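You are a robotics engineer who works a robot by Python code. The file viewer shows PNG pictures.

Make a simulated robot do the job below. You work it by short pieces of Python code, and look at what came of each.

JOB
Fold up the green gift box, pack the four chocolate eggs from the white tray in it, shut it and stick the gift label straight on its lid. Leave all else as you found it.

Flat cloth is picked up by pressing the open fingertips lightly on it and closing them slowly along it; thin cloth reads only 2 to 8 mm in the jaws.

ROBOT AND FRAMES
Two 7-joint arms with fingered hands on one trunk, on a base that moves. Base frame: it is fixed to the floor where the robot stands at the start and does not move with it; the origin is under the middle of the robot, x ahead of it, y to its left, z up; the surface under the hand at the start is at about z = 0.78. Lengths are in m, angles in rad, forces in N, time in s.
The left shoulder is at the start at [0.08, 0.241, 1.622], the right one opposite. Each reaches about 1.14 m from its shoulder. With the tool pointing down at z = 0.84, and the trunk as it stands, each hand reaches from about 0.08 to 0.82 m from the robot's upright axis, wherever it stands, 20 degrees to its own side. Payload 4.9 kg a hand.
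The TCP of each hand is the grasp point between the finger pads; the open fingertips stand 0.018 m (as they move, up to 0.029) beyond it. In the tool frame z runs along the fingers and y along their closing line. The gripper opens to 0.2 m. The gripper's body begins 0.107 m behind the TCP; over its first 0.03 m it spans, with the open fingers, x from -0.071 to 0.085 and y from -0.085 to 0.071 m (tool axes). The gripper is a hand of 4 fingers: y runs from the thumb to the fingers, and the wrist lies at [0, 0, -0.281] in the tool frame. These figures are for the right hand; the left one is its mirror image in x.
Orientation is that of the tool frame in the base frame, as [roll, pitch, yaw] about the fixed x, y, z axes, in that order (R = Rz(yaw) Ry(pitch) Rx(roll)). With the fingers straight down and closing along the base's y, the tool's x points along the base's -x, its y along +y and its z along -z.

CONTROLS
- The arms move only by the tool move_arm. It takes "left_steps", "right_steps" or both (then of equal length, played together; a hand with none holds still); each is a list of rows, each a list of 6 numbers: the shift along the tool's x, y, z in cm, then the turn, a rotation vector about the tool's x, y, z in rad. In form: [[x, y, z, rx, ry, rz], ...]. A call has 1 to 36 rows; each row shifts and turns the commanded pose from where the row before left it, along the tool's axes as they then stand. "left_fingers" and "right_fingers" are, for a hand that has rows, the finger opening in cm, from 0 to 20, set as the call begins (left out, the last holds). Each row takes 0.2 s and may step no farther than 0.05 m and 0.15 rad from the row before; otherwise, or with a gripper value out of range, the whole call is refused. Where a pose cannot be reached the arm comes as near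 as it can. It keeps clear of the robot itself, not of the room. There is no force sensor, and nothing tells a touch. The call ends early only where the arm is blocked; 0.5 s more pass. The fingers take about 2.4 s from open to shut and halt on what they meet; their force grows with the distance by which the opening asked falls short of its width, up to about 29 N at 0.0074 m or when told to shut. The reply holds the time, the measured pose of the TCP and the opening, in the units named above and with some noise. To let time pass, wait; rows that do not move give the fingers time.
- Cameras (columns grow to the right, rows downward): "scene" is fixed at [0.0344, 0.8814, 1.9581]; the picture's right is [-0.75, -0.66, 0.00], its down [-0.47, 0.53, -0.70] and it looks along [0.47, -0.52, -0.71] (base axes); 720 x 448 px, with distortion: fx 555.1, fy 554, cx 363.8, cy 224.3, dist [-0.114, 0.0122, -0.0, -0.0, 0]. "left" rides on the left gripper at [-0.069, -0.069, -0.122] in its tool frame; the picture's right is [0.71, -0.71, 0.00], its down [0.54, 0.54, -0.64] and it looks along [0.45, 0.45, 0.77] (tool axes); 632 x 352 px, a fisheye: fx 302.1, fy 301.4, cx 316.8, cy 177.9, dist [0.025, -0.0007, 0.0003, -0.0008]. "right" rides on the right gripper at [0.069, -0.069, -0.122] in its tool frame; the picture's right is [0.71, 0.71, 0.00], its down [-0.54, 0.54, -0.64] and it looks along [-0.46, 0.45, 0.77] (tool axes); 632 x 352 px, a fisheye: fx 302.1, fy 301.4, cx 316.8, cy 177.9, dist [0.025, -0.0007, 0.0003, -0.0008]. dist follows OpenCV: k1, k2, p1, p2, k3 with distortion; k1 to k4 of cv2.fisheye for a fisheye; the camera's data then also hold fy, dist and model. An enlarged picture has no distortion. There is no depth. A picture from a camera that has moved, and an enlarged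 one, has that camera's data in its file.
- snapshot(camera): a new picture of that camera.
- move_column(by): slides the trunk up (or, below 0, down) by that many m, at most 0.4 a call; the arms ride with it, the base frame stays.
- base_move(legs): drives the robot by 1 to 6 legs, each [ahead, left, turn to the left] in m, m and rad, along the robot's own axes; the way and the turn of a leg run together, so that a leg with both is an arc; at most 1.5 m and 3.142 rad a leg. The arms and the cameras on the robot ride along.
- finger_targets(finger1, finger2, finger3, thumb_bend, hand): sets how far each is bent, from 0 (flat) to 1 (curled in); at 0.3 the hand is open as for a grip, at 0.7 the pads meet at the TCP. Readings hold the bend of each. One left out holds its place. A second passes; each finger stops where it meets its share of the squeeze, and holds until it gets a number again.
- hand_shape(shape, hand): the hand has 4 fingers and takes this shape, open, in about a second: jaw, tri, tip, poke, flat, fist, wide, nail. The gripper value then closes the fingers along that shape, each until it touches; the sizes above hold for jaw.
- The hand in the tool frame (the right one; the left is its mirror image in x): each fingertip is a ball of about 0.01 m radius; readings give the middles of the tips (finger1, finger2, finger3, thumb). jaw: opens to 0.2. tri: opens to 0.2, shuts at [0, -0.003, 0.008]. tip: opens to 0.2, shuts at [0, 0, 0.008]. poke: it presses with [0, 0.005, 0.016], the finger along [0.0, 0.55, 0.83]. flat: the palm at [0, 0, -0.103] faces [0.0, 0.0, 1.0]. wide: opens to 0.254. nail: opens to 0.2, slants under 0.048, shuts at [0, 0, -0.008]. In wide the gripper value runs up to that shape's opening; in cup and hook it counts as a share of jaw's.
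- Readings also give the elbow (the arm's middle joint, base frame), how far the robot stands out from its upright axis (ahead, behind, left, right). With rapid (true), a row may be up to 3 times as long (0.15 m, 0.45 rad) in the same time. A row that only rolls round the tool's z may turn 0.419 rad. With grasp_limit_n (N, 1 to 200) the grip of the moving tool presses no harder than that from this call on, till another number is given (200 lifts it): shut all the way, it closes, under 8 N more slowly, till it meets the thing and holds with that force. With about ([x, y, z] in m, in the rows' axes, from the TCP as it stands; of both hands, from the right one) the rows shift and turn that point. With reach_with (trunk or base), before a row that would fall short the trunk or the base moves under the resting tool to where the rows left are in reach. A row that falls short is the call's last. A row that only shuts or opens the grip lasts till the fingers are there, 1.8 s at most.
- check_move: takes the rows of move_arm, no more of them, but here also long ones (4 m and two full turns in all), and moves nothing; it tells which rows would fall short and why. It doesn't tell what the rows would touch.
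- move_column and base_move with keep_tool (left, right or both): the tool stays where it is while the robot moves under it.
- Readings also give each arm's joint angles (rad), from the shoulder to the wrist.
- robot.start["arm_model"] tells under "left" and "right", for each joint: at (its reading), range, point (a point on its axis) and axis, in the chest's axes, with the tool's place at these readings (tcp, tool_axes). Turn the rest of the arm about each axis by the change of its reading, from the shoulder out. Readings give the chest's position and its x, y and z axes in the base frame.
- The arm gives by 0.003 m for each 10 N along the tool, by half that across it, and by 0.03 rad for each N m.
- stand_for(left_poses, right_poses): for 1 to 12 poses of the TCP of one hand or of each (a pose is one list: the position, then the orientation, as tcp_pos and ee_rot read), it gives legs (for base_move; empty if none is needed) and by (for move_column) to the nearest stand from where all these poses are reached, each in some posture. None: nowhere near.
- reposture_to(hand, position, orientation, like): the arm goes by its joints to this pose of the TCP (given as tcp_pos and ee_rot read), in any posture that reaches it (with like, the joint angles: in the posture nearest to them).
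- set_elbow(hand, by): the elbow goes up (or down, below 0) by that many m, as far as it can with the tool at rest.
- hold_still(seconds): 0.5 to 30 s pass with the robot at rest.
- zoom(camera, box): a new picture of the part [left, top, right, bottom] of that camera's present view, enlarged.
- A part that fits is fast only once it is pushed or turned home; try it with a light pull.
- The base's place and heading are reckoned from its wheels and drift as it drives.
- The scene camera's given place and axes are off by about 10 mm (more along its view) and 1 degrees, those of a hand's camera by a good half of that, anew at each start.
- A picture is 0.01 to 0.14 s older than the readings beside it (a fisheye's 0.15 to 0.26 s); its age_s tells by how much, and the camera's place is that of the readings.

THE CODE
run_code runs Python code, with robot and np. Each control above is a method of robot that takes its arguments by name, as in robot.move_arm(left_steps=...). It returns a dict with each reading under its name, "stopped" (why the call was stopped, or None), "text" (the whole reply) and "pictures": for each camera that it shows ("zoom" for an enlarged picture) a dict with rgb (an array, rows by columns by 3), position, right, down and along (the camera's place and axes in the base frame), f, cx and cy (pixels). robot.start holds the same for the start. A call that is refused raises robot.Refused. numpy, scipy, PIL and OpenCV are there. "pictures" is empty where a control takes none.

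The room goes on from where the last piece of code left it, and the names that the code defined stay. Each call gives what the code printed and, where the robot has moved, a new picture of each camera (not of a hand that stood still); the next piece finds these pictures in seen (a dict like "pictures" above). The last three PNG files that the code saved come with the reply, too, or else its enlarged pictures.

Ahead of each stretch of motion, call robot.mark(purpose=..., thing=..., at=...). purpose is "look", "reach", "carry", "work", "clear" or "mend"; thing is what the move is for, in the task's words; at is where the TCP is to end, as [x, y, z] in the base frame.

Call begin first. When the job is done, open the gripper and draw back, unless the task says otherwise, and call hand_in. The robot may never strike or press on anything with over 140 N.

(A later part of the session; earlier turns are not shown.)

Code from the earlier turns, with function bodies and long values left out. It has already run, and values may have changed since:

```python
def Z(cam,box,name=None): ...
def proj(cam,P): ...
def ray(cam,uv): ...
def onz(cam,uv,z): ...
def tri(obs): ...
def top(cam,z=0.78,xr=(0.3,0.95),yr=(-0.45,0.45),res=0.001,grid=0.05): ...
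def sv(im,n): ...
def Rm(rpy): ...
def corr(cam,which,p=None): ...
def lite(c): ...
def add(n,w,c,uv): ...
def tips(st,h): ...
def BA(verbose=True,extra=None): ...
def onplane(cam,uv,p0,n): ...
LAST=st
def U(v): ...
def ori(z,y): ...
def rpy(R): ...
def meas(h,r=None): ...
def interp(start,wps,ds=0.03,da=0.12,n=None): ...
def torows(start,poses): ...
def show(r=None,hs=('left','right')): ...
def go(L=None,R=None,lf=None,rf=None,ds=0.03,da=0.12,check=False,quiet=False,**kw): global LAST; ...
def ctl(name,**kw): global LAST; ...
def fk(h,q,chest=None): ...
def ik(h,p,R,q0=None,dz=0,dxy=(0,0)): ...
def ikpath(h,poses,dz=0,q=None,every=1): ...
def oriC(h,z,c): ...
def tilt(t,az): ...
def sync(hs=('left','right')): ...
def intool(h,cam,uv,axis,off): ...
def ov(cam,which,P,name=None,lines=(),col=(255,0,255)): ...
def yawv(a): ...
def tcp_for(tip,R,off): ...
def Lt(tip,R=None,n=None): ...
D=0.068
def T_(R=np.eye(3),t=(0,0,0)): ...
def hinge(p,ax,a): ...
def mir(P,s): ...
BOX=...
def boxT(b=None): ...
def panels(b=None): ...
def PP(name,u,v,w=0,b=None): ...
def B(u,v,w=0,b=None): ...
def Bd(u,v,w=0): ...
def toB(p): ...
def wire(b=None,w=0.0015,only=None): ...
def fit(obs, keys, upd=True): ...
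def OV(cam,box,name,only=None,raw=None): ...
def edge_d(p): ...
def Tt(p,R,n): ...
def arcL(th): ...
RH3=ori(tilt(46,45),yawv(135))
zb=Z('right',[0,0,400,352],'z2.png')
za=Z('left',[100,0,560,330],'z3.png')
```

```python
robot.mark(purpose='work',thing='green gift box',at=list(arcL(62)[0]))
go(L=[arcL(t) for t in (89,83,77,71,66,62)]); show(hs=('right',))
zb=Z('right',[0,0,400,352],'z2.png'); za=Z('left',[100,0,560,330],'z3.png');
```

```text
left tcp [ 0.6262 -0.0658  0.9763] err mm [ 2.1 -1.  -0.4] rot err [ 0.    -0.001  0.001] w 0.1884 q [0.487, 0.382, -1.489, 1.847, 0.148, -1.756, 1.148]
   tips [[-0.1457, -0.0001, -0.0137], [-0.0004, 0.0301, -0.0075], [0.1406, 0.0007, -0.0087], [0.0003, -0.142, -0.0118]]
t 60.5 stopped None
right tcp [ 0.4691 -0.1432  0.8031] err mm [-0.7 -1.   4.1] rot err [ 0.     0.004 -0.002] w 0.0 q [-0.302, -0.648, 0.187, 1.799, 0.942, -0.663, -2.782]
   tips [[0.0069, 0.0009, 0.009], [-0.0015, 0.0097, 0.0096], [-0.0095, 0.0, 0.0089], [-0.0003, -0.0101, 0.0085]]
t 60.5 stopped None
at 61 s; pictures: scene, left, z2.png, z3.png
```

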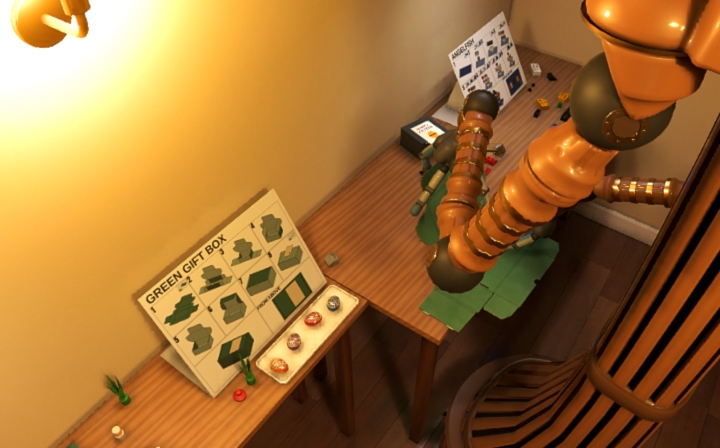

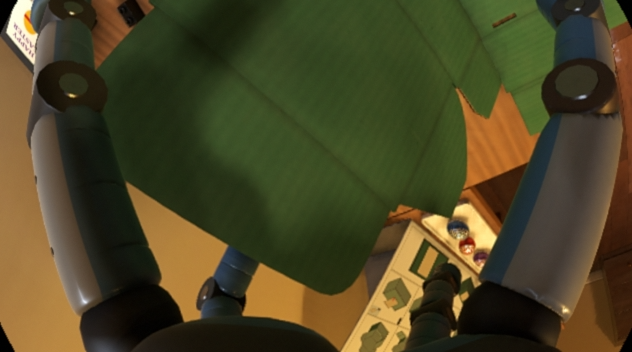

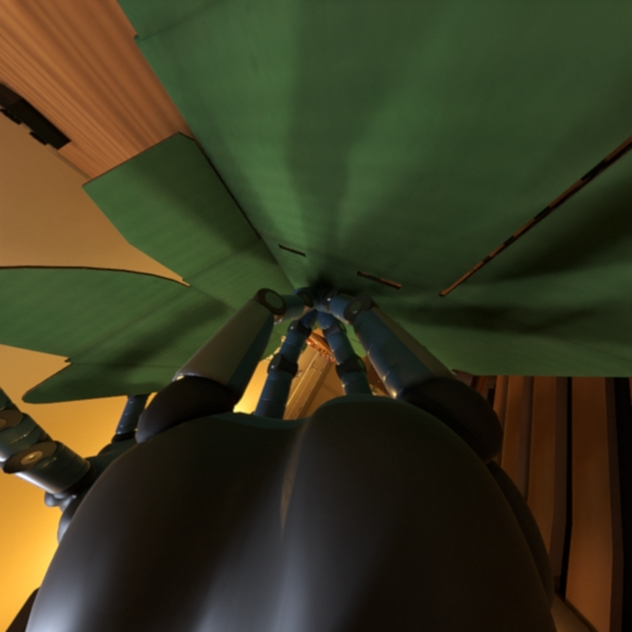

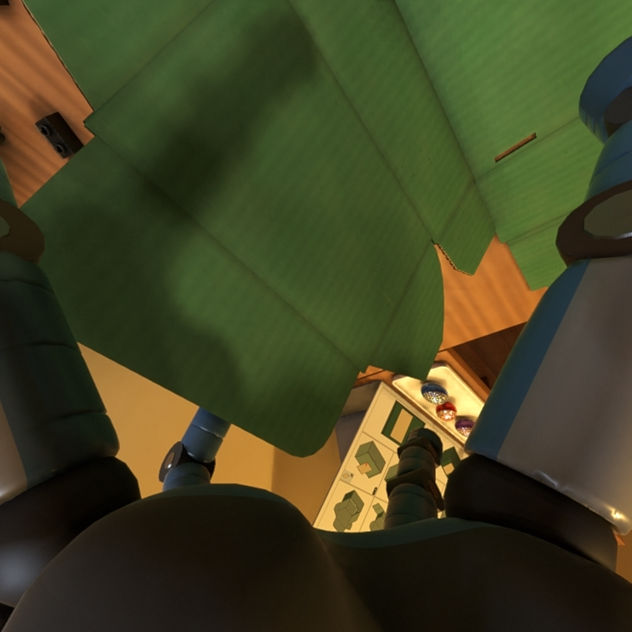

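```python
BOX.update(back=60,lid=2)
fit([('left',za,(96,136),'tuck',(.275,-.093)),('left',za,(359,372),'tuck',(.275,.093)),('left',za,(433,241),'lid',(.1465,.0975)),('left',za,(420,380),'wL',(.243,.167)),('left',za,(473,275),'eBL',(.126,.167)),('left',za,(516,147),'base',(.035,.1019)),('left',za,(533,290),'bL',(.06,.269)),
('right',zb,(83,184),'eBR',(.126,-.167)),('right',zb,(292,249),'base',(.035,-.1019)),('right',zb,(379,280),'base',(-.035,-.1019)),('right',zb,(134,37),'sR',(.0675,-.187)),('right',zb,(189,286),'lid',(.1465,-.0975)),('right',zb,(70,363),'tuck',(.275,-.093))],['x','y','yaw','back','lid'])
ov(za,'left',[],'z1.png',wire()); ov(zb,'right',[],'z2.png',wire());
t2=toB(tips(LAST,'left')[1]); print(t2, np.rad2deg(np.arctan2(t2[2]-.0015,t2[0]-D)))
Tt_=panels()['tuck'][0]; print(np.linalg.inv(Tt_)@np.r_[tips(LAST,'left')[1],1])
```

```text
{'x': 0.4576, 'y': -0.0985, 'yaw': 3.1225, 'back': 59.8121, 'lid': 0.9624} res mm [-4.  -4.6 -0.8 -2.3 -1.2 -4.3  3.6  0.4 -0.3 -1.6 -3.6 -0.1 -2.7  1.3  1.4  0.2 -0.5 -1.3 -1.2 -2.8 -0.7 -2.   2.4 -0.1  7.8 -1.7]
[0.19725294 0.02422572 0.21282929] 58.54926546112156
[ 0.31554646  0.02422572 -0.00832541  1.        ]
at 61 s; pictures: z1.png, z2.png
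```

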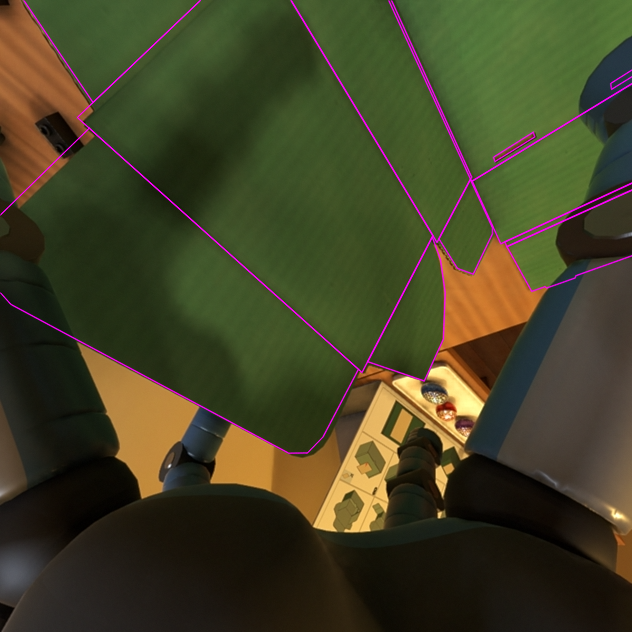

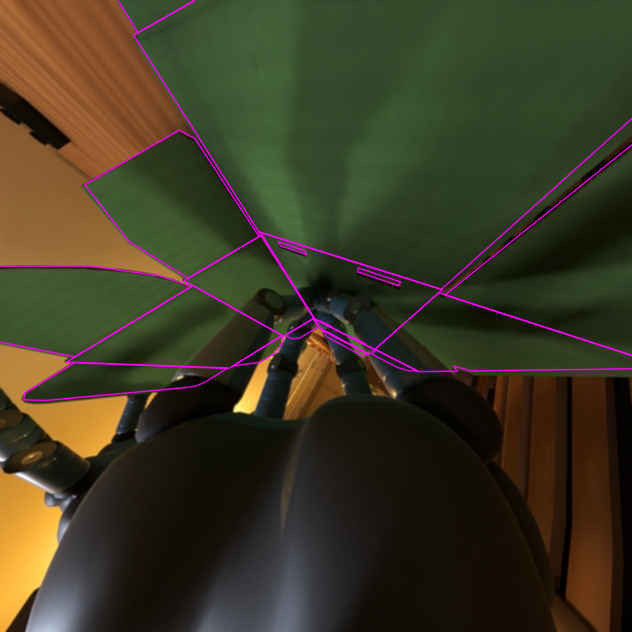

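```python
robot.mark(purpose='reach',thing='green gift box',at=list(B(0.04,-0.205,0.0195)))
go(L=[arcL(59),arcL(57)],R=[(B(0.015,-0.045,0.026),RH3,2),(B(0.012,-0.07,0.04),RH3,1),(B(0.02,-0.2,0.04),RH3,4),(B(0.04,-0.205,0.034),RH3,1)])
r=ctl('base_move',legs=[[-0.13,0,0]],keep_tool='both'); print(r['robot x, y, heading']); show()
zb=Z('right',[0,0,400,352],'z2.png'); za=Z('left',[100,0,560,330],'z3.png');zc=OV('scene',[380,130,580,340],'z1.png')
```

```text
left tcp [ 0.6477 -0.0661  0.9658] err mm [ 3.4  0.5 -1.2] rot err [ 0.003  0.    -0.   ] w 0.1884 q [0.428, 0.429, -1.424, 1.773, 0.227, -1.728, 1.138]
   tips [[-0.1457, -0.0001, -0.0137], [-0.0004, 0.0301, -0.0075], [0.1406, 0.0007, -0.0087], [0.0003, -0.142, -0.0118]]
right tcp [ 0.5079 -0.3025  0.8109] err mm [-0.8 -1.5 -1.6] rot err [0.001 0.002 0.002] w 0.0 q [-0.641, -0.67, 0.625, 1.688, 1.295, -0.759, -2.95]
   tips [[0.0083, -0.0007, 0.0088], [0.0, 0.01, 0.01], [-0.0095, 0.0, 0.0089], [-0.0003, -0.0101, 0.0085]]
t 63.3 stopped None
[-0.025, -0.0035, 0.001]
left tcp [ 0.6475 -0.0671  0.9659] err mm [ 3.2 -0.5 -1.1] rot err [ 0.003  0.    -0.001] w 0.1884 q [0.222, 0.642, -1.225, 1.457, 0.401, -1.58, 1.079]
   tips [[-0.1457, -0.0001, -0.0137], [-0.0004, 0.0301, -0.0075], [0.1406, 0.0007, -0.0087], [0.0003, -0.142, -0.0118]]
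right tcp [ 0.506  -0.3048  0.8112] err mm [-2.7 -3.8 -1.3] rot err [ 0.002  0.002 -0.   ] w 0.0 q [-0.857, -0.415, 0.929, 1.527, 1.155, -0.904, -2.88]
   tips [[0.0083, -0.0007, 0.0088], [0.0, 0.01, 0.01], [-0.0095, 0.0, 0.0089], [-0.0003, -0.0101, 0.0085]]
t 66.7 stopped None
at 67 s; pictures: scene, right, left, z2.png, z3.png, z1.png
```

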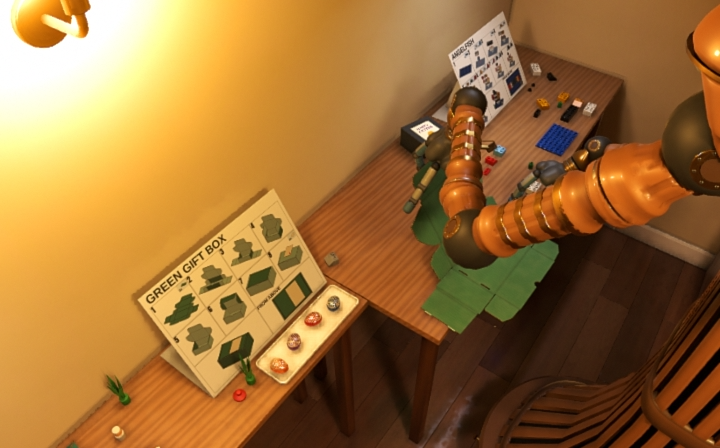

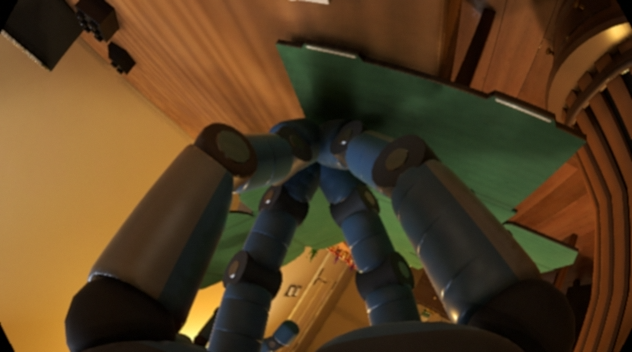

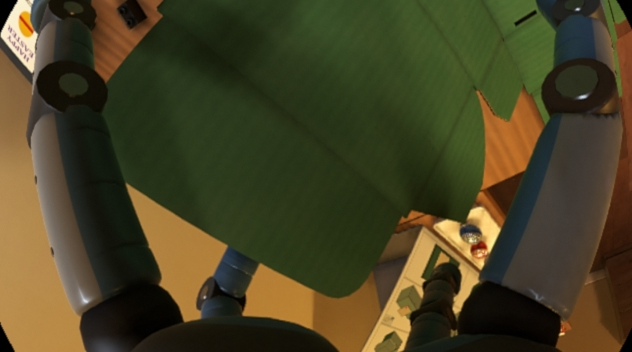

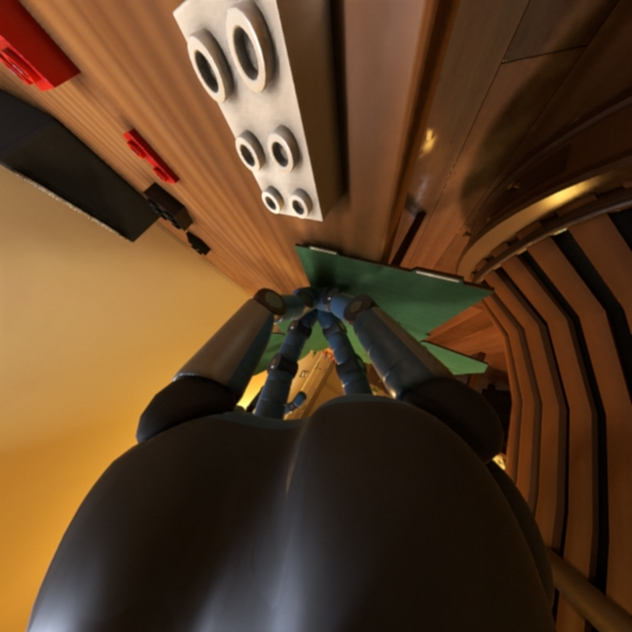

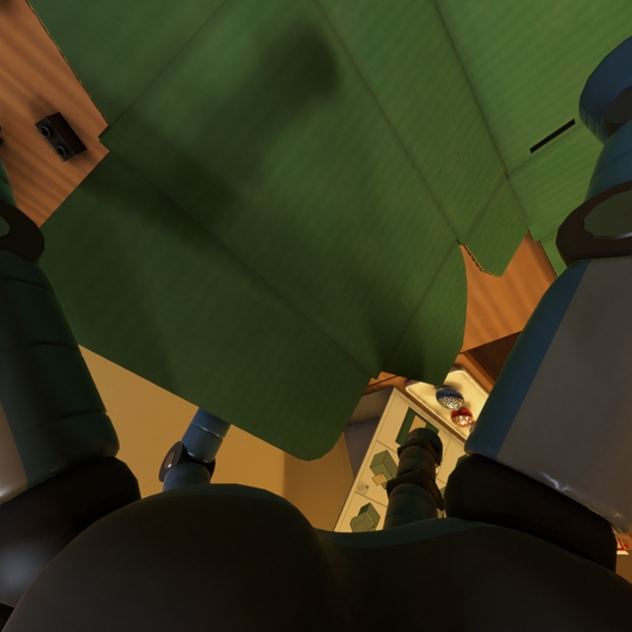

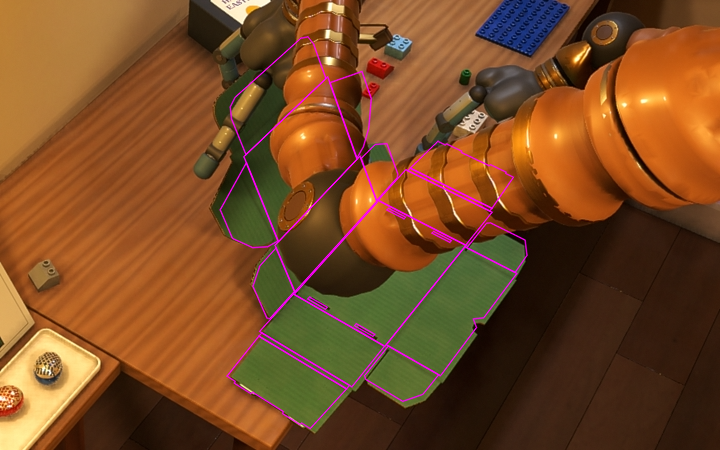

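```python
def arcL(th):
    r=np.interp(th,[9,30,60,90,125],[0.262,0.258,0.248,0.24,0.238]); tau=np.interp(th,[9,25,60,90,128],[-12,0,14,26,34]); v=np.interp(th,[57,80],[0.022,0.003])
    t=np.deg2rad(th); R=ori(tilt(tau,BOX['yaw']+1),yawv(BOX['yaw']+1))
    return Lt(B(D+r*np.cos(t)+0.0135*np.sin(t),v,0.0015+r*np.sin(t)-0.0135*np.cos(t)),R,1)
BOX.update(x=0.455,y=-0.0987,yaw=3.3)
robot.mark(purpose='work',thing='green gift box',at=list(arcL(127)[0]))
go(R=[(B(0.036,-0.203,0.026),RH3,2),(B(0.036,-0.203,0.019),RH3,2)])
go(L=[arcL(t) for t in np.arange(62,128,5)]); show(hs=('right',))
BOX.update(back=120,lid=9)
zb=Z('right',[0,0,632,352],'z2.png'); za=Z('left',[100,0,560,330],'z3.png');zc=OV('scene',[400,150,600,340],'z1.png')
```

```text
right tcp [ 0.5028 -0.3024  0.8035] err mm [ 0.2 -3.1  6. ] rot err [-0.002 -0.002 -0.001] w 0.0 q [-0.85, -0.414, 0.918, 1.506, 1.164, -0.888, -2.902]
   tips [[0.0062, 0.0001, 0.0093], [-0.0013, 0.0103, 0.0088], [-0.0092, -0.0002, 0.0099], [0.0003, -0.0104, 0.0085]]
t 67.7 stopped None
left tcp [ 0.3727 -0.1013  0.957 ] err mm [ 2.  -0.4  1.9] rot err [ 0.004 -0.003 -0.003] w 0.1884 q [0.663, 0.372, -2.119, 1.957, -0.281, -1.744, 1.51]
   tips [[-0.1457, -0.0001, -0.0137], [-0.0004, 0.0301, -0.0075], [0.1406, 0.0007, -0.0087], [-0.0004, -0.1409, -0.0126]]
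t 71.0 stopped None
right tcp [ 0.503  -0.3025  0.8035] err mm [ 0.4 -3.2  6. ] rot err [-0.003  0.    -0.004] w 0.0 q [-0.855, -0.412, 0.923, 1.504, 1.159, -0.892, -2.899]
   tips [[0.0061, 0.0004, 0.0092], [-0.0013, 0.0103, 0.0088], [-0.0092, -0.0002, 0.0099], [-0.0006, -0.0086, 0.008]]
t 71.0 stopped None
at 71 s; pictures: scene, right, left, z2.png, z3.png, z1.png
```

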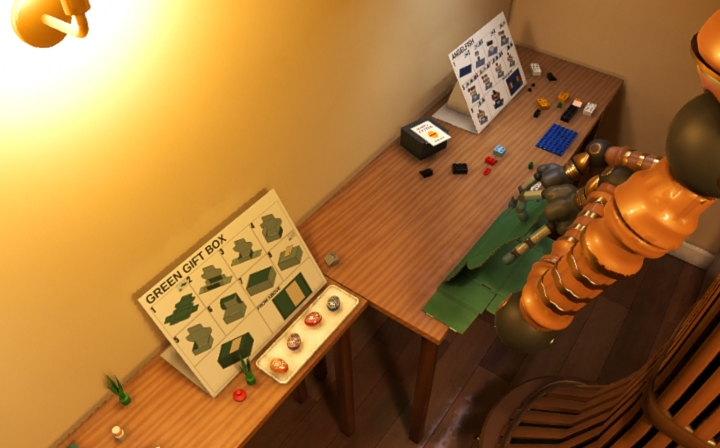

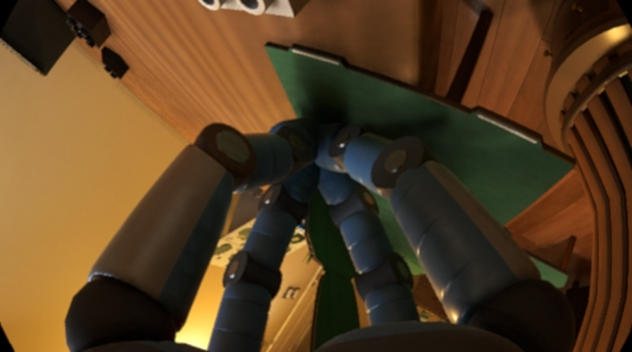

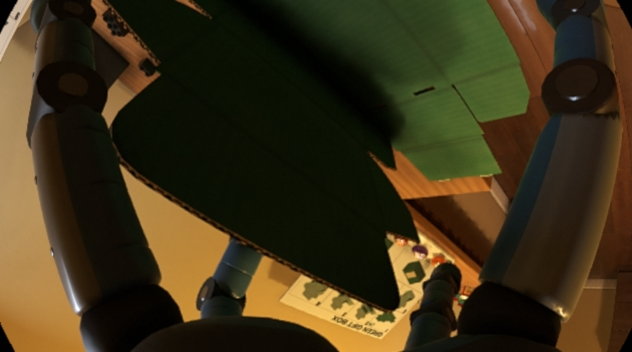

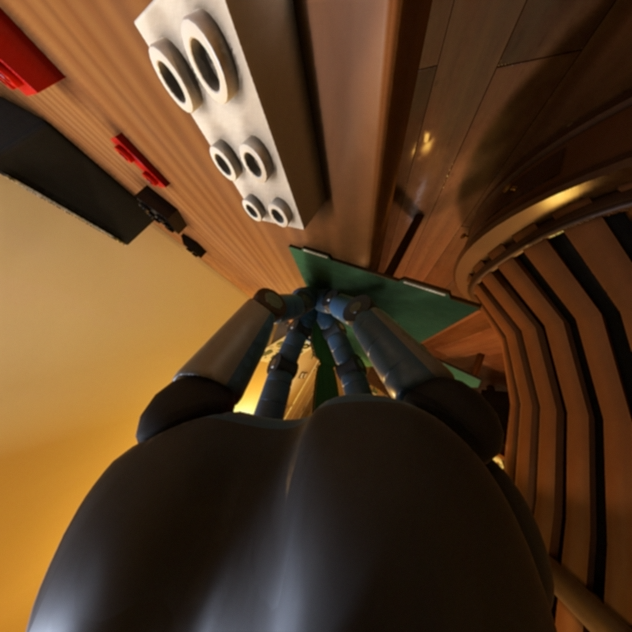

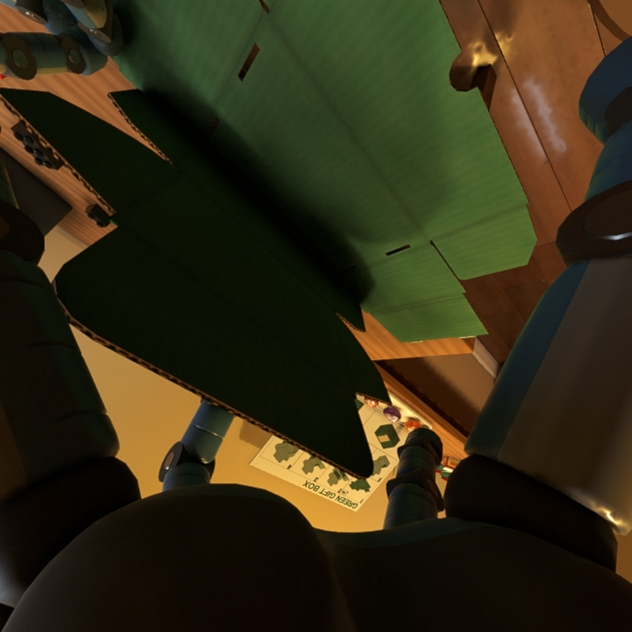

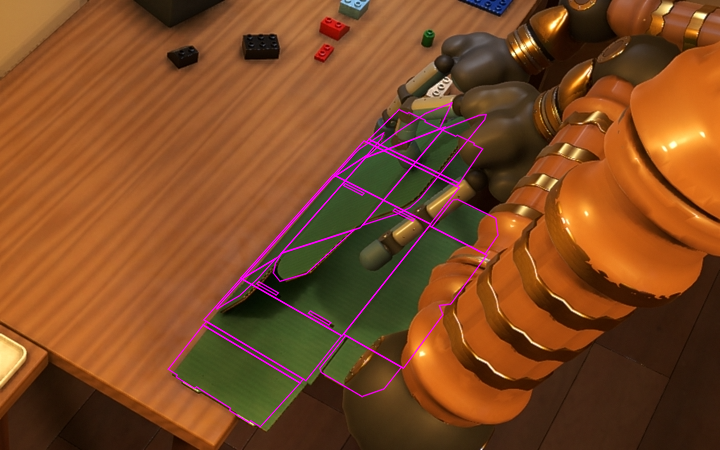

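```python
robot.mark(purpose='clear',thing='green gift box',at=list(arcL(80)[0]))
go(L=[arcL(t) for t in (121,114,107,100,94,89,84,80)])
BOX.update(back=88,lid=0)
za=Z('left',[100,0,560,330],'z3.png');zc=OV('scene',[400,130,600,340],'z1.png',raw='z2.png')
```

```text
left tcp [ 0.5567 -0.0909  0.9969] err mm [ 2.7 -0.5 -1.2] rot err [0.005 0.003 0.   ] w 0.1884 q [0.314, 0.471, -1.365, 1.768, 0.113, -1.703, 1.164]
   tips [[-0.1457, -0.0001, -0.0137], [-0.0004, 0.0301, -0.0075], [0.1406, 0.0007, -0.0087], [-0.0004, -0.1409, -0.0126]]
t 73.0 stopped None
at 73 s; pictures: scene, left, z3.png, z1.png, z2.png
```

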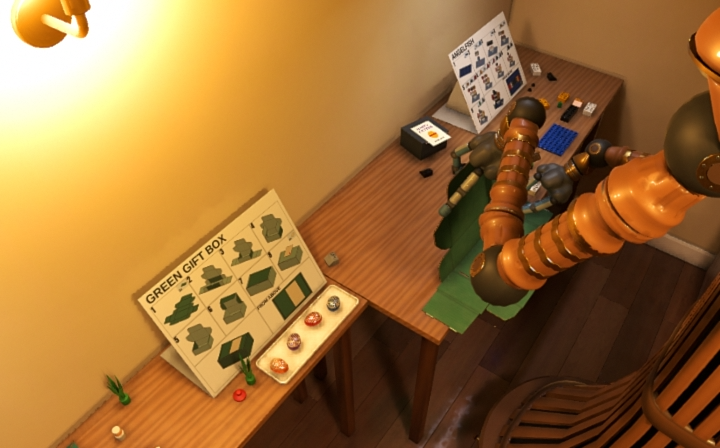

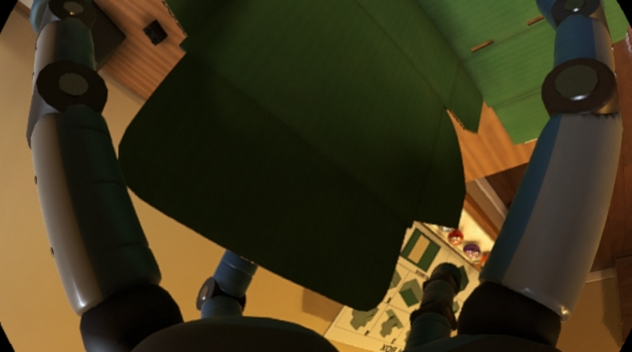

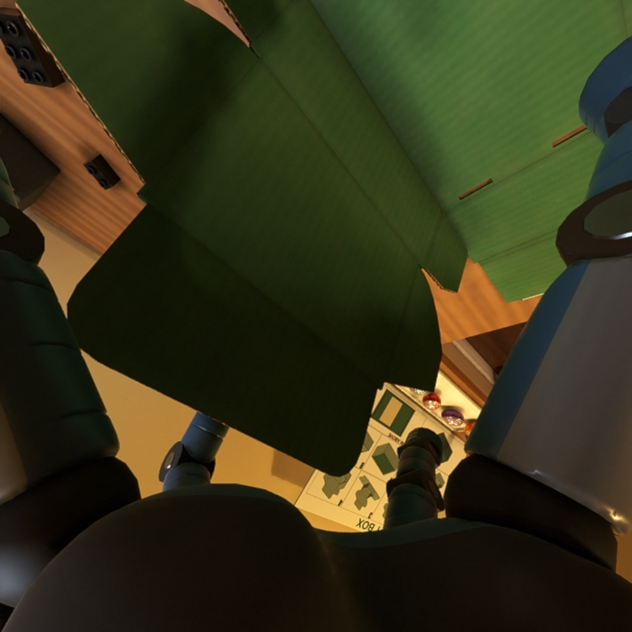

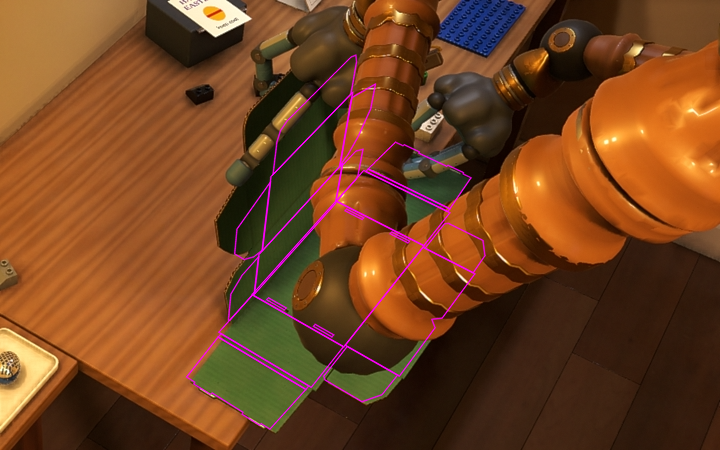

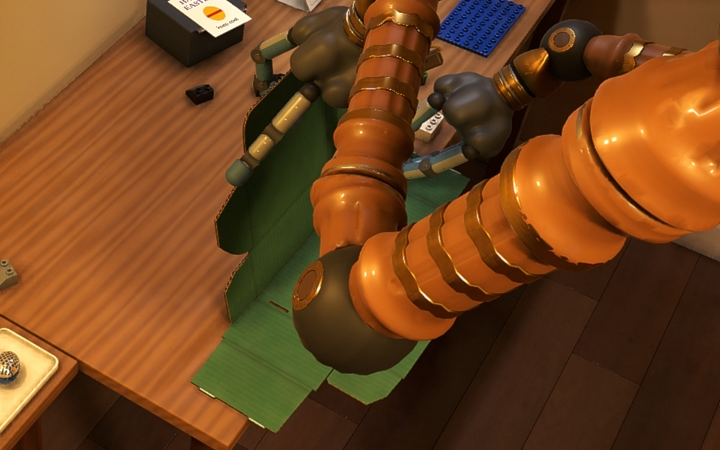

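```python
def fitv(obs,keys): fit(obs,keys)
BOX.update(back=80,lid=0)
fit([('left',za,(147,204),'tuck',(.275,-.093)),('left',za,(379,388),'tuck',(.275,.093)),('left',za,(420,265),'lid',(.1465,.0975)),('left',za,(434,391),'wL',(.243,.167)),('left',za,(457,290),'eBL',(.126,.167)),('left',za,(476,188),'base',(.035,.1019)),('left',za,(507,302),'bL',(.06,.269)),('left',za,(250,46),'lid',(.1465,-.0975)),
('scene',zc,(191,381),'bL',(.06,.269)),('scene',zc,(276,433),'bL',(-.06,.269)),('scene',zc,(216,221),'wL',(.243,.167)),('scene',zc,(219,248),'wL',(.2,.167)),('scene',zc,(225,292),'eBL',(.126,.167))],['x','y','yaw','back','lid'])
go(L=[arcL(t) for t in (75,70,66)])
za=Z('left',[100,0,560,330],'z3.png');zc=Z('scene',[400,130,600,340],'z2.png')
```

```text
{'x': 0.4496, 'y': -0.0976, 'yaw': 4.1923, 'back': 76.2861, 'lid': 1.0784} res mm [-4.4 -4.9 -2.6 -1.4 -1.6 -3.1 -1.3  1.3 -0.4  1.3 -2.1  0.2  0.6  1.9  5.5  4.1  0.5  0.9  0.1  0.2  0.6  1.8  1.5  2.   1.9  2.6]
left tcp [ 0.605  -0.0734  0.9843] err mm [ 2.1 -1.2  0.8] rot err [ 0.007  0.001 -0.003] w 0.1884 q [0.265, 0.552, -1.257, 1.62, 0.271, -1.658, 1.11]
   tips [[-0.1457, -0.0001, -0.0137], [-0.0004, 0.0301, -0.0075], [0.1406, 0.0007, -0.0087], [-0.0004, -0.1409, -0.0126]]
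t 74.0 stopped None
at 74 s; pictures: scene, left, z3.png, z2.png
```

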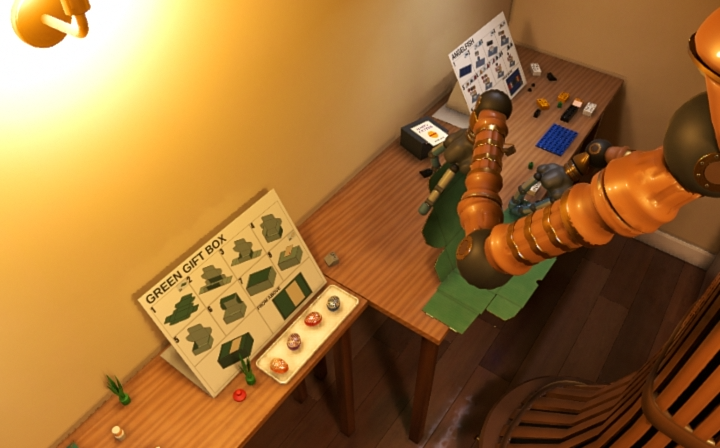

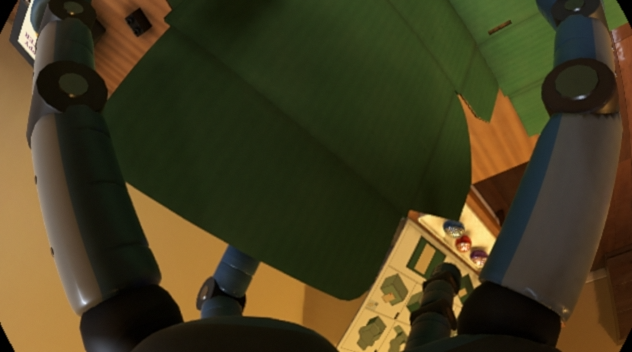

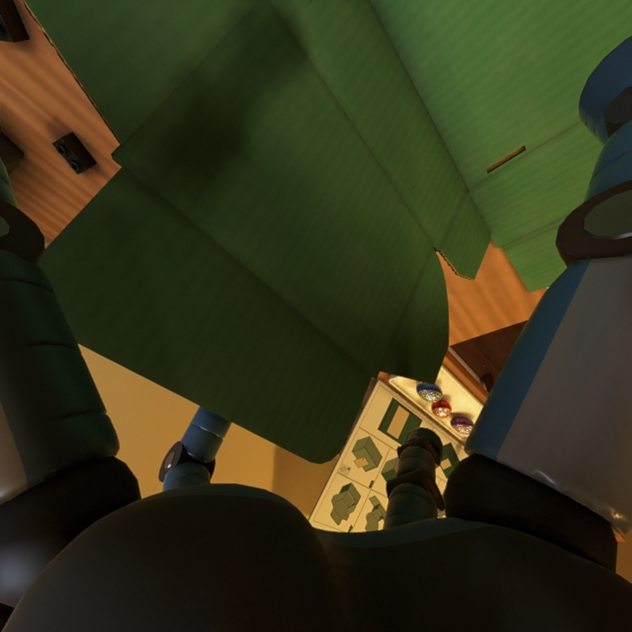

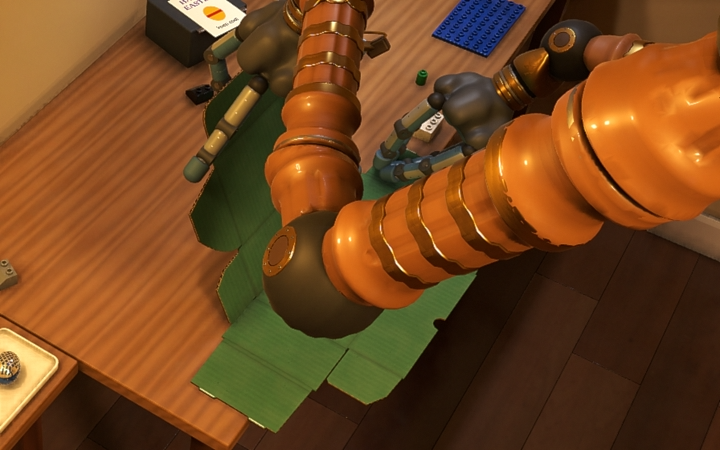

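```python
robot.mark(purpose='clear',thing='green gift box',at=list(arcL(44)[0]))
go(L=[arcL(t) for t in (61,56,51,47,44)])
za=Z('left',[100,0,560,330],'z3.png');zc=Z('scene',[380,130,580,340],'z2.png')
```

```text
left tcp [ 0.6816 -0.0628  0.9351] err mm [ 2.5 -3.6  0.8] rot err [ 0.005  0.003 -0.001] w 0.1884 q [0.113, 0.696, -1.112, 1.215, 0.499, -1.499, 0.976]
   tips [[-0.1457, -0.0001, -0.0137], [-0.0004, 0.0301, -0.0075], [0.1406, 0.0007, -0.0087], [-0.0004, -0.1409, -0.0126]]
t 75.3 stopped None
at 75 s; pictures: scene, left, z3.png, z2.png
```

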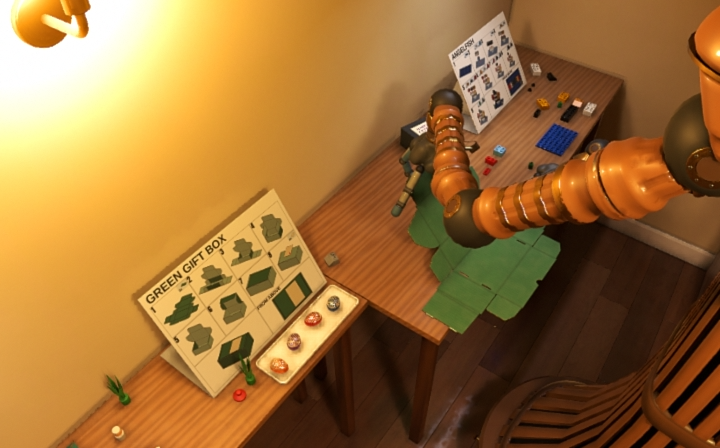

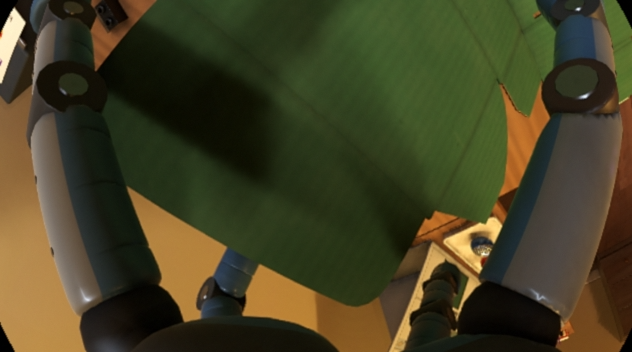

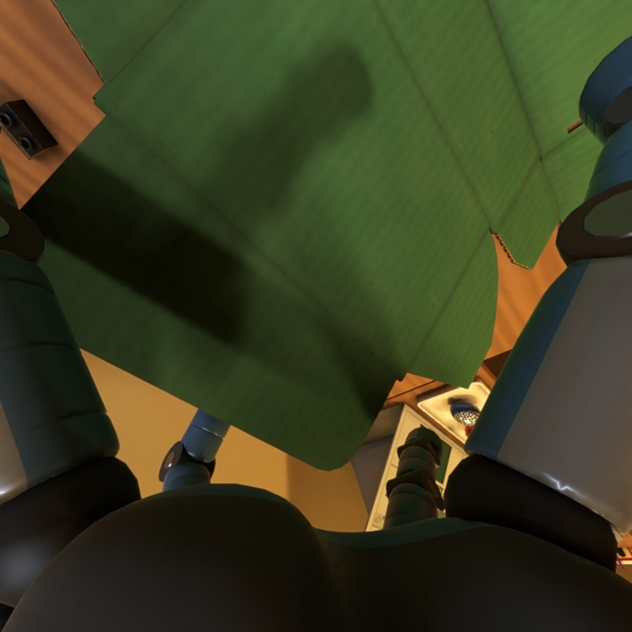

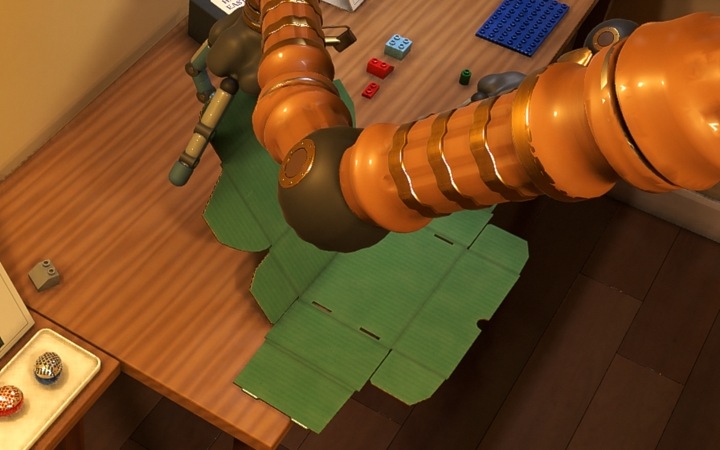

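```python
BOX.update(back=48,lid=-3)
o44=[('left',za,(105,116),'tuck',(.275,-.093)),('left',za,(397,378),'tuck',(.275,.093)),('left',za,(489,231),'lid',(.1465,.0975)),('left',za,(469,388),'wL',(.243,.167)),('left',za,(531,267),'eBL',(.126,.167)),('left',za,(541,158),'base',(D,.1065)),
('scene',zc,(234,381),'bL',(.06,.269)),('scene',zc,(319,433),'bL',(-.06,.269)),('scene',zc,(204,214),'wL',(.243,.167)),('scene',zc,(222,243),'wL',(.2,.167)),('scene',zc,(251,289),'eBL',(.126,.167)),('scene',zc,(322,308),'base',(.035,.1019)),('scene',zc,(369,334),'base',(-.035,.1019)),('scene',zc,(444,239),'base',(-.035,-.1019)),('scene',zc,(529,255),'eFR',(-.126,-.167))]
fit(o44,['x','y','yaw','back','lid'])
ov(za,'left',[],'z1.png',wire()); ov(zc,'scene',[],'z2.png',wire());
print(np.linalg.inv(panels()['tuck'][0])@np.r_[tips(LAST,'left')[1],1])
```

```text
{'x': 0.4492, 'y': -0.0946, 'yaw': 3.6069, 'back': 46.4439, 'lid': 0.8488} res mm [  0.7  -7.1   0.1  -1.    1.6  -4.3  -1.6   0.4   1.7   1.9   0.9  -1.6  -3.4   2.   -4.1   2.4  -4.5   3.4  -4.7   2.   -2.9   3.4  -1.3   0.2  -0.3   1.4
   0.8   2.2  -1.1 -16.8]
[ 0.32245594  0.01744878 -0.02915832  1.        ]
at 75 s; pictures: z1.png, z2.png
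```

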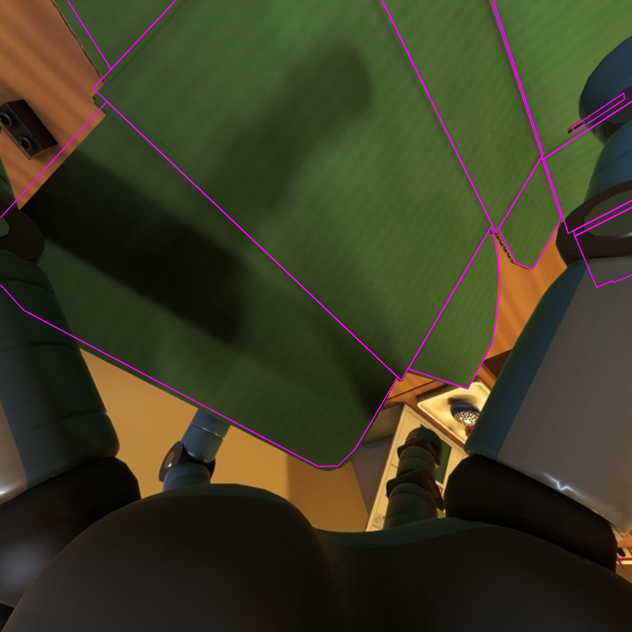

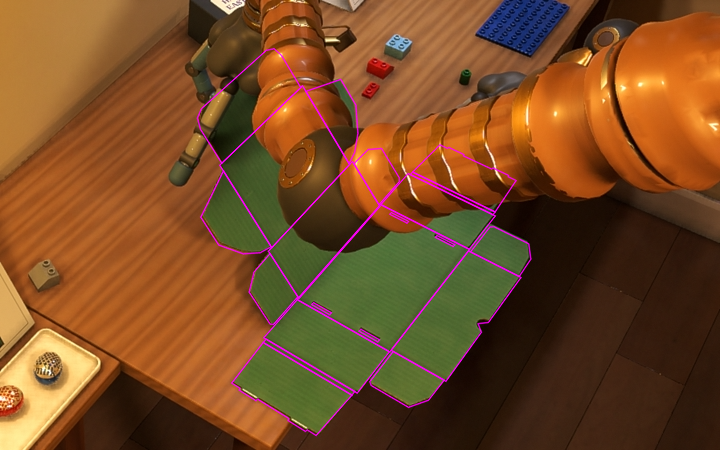

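```python
BOX.update(x=0.4495,y=-0.0965,yaw=3.9)
def arcL(th):
    r=np.interp(th,[9,30,60,90,125,165],[0.262,0.258,0.248,0.24,0.236,0.226]); tau=np.interp(th,[9,25,60,90,125,160],[-12,0,14,24,28,16]); v=np.interp(th,[44,80],[0.017,0.0])
    t=np.deg2rad(th); R=ori(tilt(tau,BOX['yaw']),yawv(BOX['yaw']))
    return Lt(B(D+r*np.cos(t)+0.0135*np.sin(t),v,0.0015+r*np.sin(t)-0.0135*np.cos(t)),R,1)
A=[arcL(t) for t in np.arange(50,163,7)]
ikpath('left',A,every=3); go(L=A,check=True)
```

```text
left [ 0.661 -0.068  0.951] q [ 0.16  0.66 -1.15  1.33  0.45 -1.54  1.  ] err 0.000 0.000 elbow [0.35 0.25 1.24]
left [ 0.584 -0.083  0.991] q [ 0.28  0.52 -1.28  1.67  0.23 -1.67  1.11] err 0.000 0.000 elbow [0.29 0.27 1.2 ]
left [ 0.499 -0.093  1.001] q [ 0.43  0.37 -1.51  1.89 -0.02 -1.74  1.18] err 0.000 0.000 elbow [0.23 0.27 1.17]
left [ 0.415 -0.099  0.983] q [ 0.62  0.34 -1.87  1.98 -0.13 -1.77  1.32] err 0.000 0.000 elbow [0.19 0.29 1.15]
left [ 0.342 -0.104  0.938] q [ 0.69  0.35 -2.11  1.96 -0.13 -1.74  1.49] err 0.000 0.000 elbow [0.19 0.3  1.15]
left [ 0.291 -0.107  0.872] q [ 0.73  0.34 -2.21  1.85 -0.04 -1.64  1.57] err 0.000 0.000 elbow [0.17 0.3  1.15]
left [ 0.281 -0.108  0.847] q [ 0.74  0.33 -2.22  1.8  -0.02 -1.59  1.58] err 0.000 0.000 elbow [0.17 0.3  1.15]
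17 rows; every row is in reach
left fingertips at the last pose, as now bent (base frame): [[0.289, -0.253, 0.86], [0.31, -0.106, 0.863], [0.271, 0.033, 0.857], [0.145, -0.116, 0.82]]
at 75 s; pictures: scene
```

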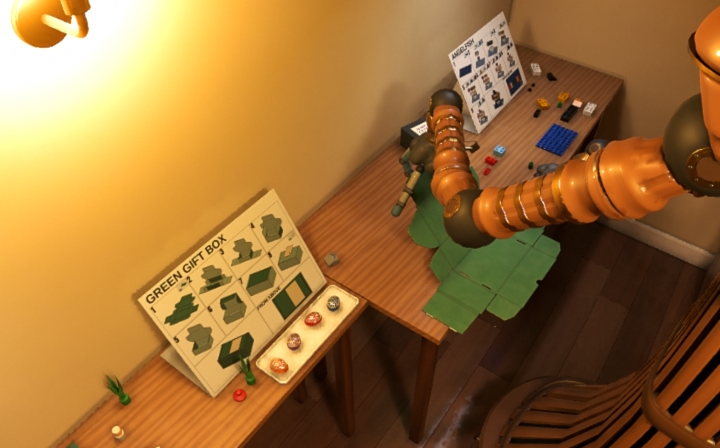

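```python
robot.mark(purpose='work',thing='green gift box',at=list(arcL(162)[0]))
go(L=A); show(hs=('right',))
BOX.update(back=157,lid=6)
zc=OV('scene',[400,170,600,350],'z1.png',raw='z2.png'); zb=Z('right',[200,100,560,352],'z3.png')
```

```text
left tcp [ 0.2839 -0.1072  0.8475] err mm [3.4 0.8 0.5] rot err [ 0.01  -0.006  0.   ] w 0.1884 q [0.754, 0.321, -2.229, 1.796, -0.033, -1.602, 1.567]
   tips [[-0.1457, -0.0001, -0.0137], [0.0003, 0.031, -0.0077], [0.1406, 0.0007, -0.0087], [-0.0004, -0.1409, -0.0126]]
t 79.3 stopped None
right tcp [ 0.503  -0.3026  0.8033] err mm [ 0.4 -3.3  5.8] rot err [-0.003  0.    -0.005] w 0.0 q [-0.855, -0.412, 0.923, 1.504, 1.159, -0.892, -2.899]
   tips [[0.0065, 0.0015, 0.0084], [-0.0019, 0.0104, 0.0102], [-0.0092, -0.0002, 0.0099], [-0.0002, -0.0097, 0.0088]]
t 79.3 stopped None
at 79 s; pictures: scene, left, z1.png, z2.png, z3.png
```

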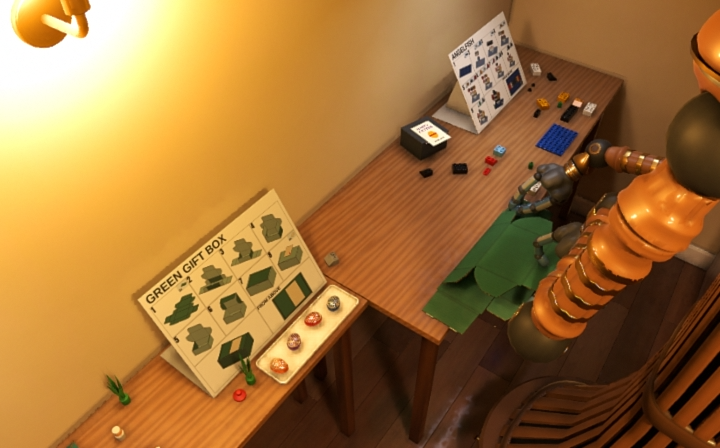

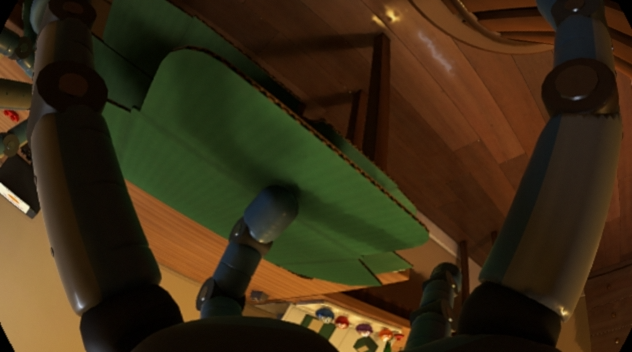

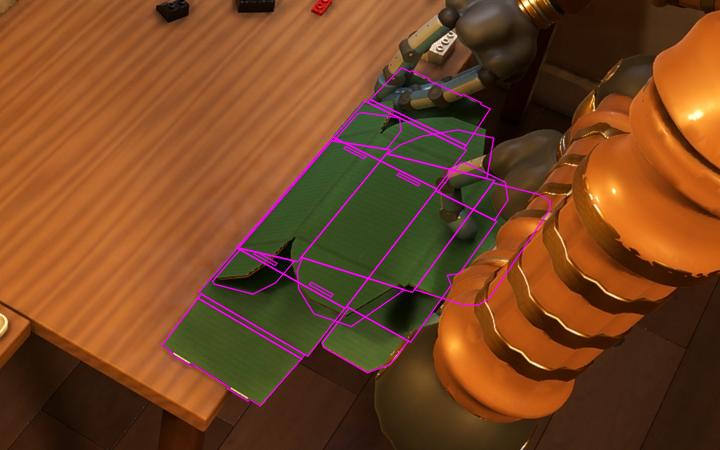

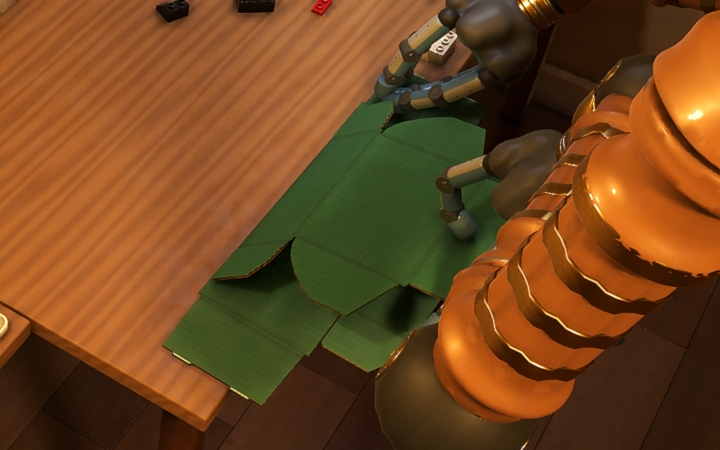

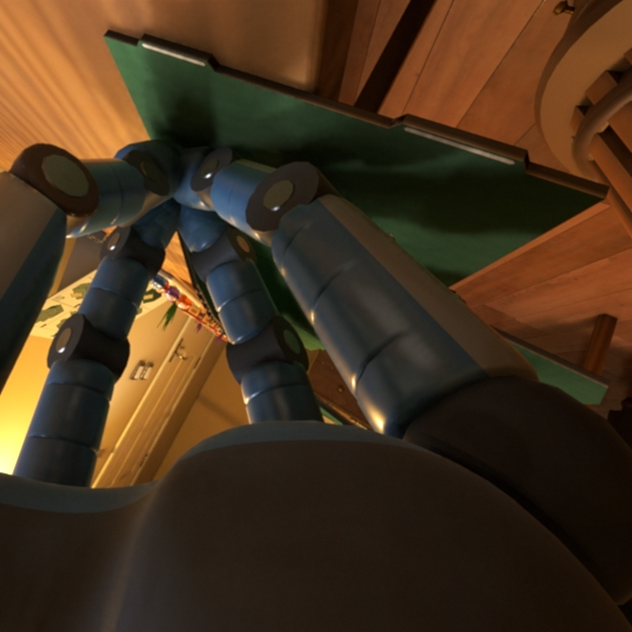

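```python
fit([('scene',zc,(164,345),'bL',(.06,.269)),('scene',zc,(262,404),'bL',(-.06,.269)),('scene',zc,(345,314),'wL',(.243,.167,-.0015)),('scene',zc,(311,299),'wL',(.2,.167,-.0015)),('scene',zc,(247,275),'eBL',(.126,.167,-.0015)),('scene',zc,(295,237),'lid',(.1465,.0975,-.0015)),('scene',zc,(409,286),'tuck',(.275,.093,-.0015)),('scene',zc,(485,128),'wR',(.243,-.167,-.0015)),('scene',zc,(392,103),'eBR',(.126,-.167,-.0015))],['x','y','yaw','back','lid'])
ov(zc,'scene',[],'z2.png',wire());
```

```text
{'x': 0.4512, 'y': -0.0992, 'yaw': 4.5287, 'back': 139.8002, 'lid': 34.0942} res mm [-0.2 -0.7  1.  -0.3  0.9  3.  -3.2  0.   0.2  2.6  0.6 -0.2 -0.6 -2.6  0.7  0.5  0.5 -2.5]
at 79 s; pictures: z2.png
```

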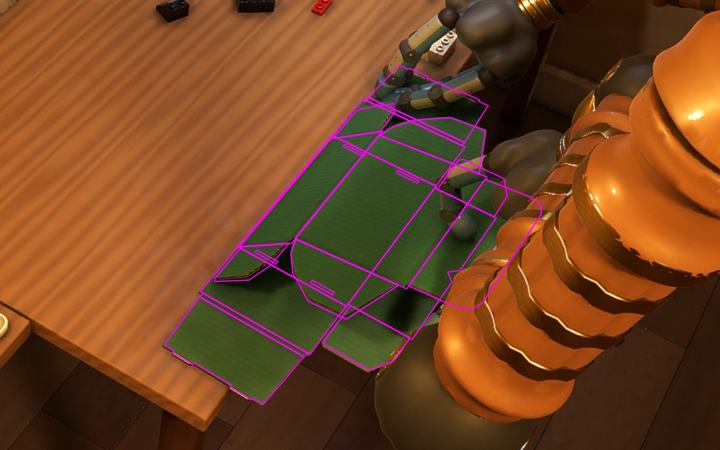

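```python
ctl('hold_still',seconds=2)
robot.mark(purpose='clear',thing='green gift box',at=list(arcL(70)[0]))
go(L=[arcL(t) for t in np.arange(154,69,-7)])
za=Z('left',[100,0,560,330],'z3.png');zc=Z('scene',[380,130,580,340],'z2.png')
```

```text
left tcp [ 0.5902 -0.0873  0.9895] err mm [ 0.8 -3.7  0.1] rot err [0.007 0.    0.001] w 0.1884 q [0.234, 0.517, -1.23, 1.651, 0.218, -1.682, 1.108]
   tips [[-0.1457, -0.0001, -0.0137], [0.0012, 0.0305, -0.007], [0.1406, 0.0007, -0.0087], [-0.0004, -0.1409, -0.0126]]
t 84.3 stopped None
at 84 s; pictures: scene, left, z3.png, z2.png
```

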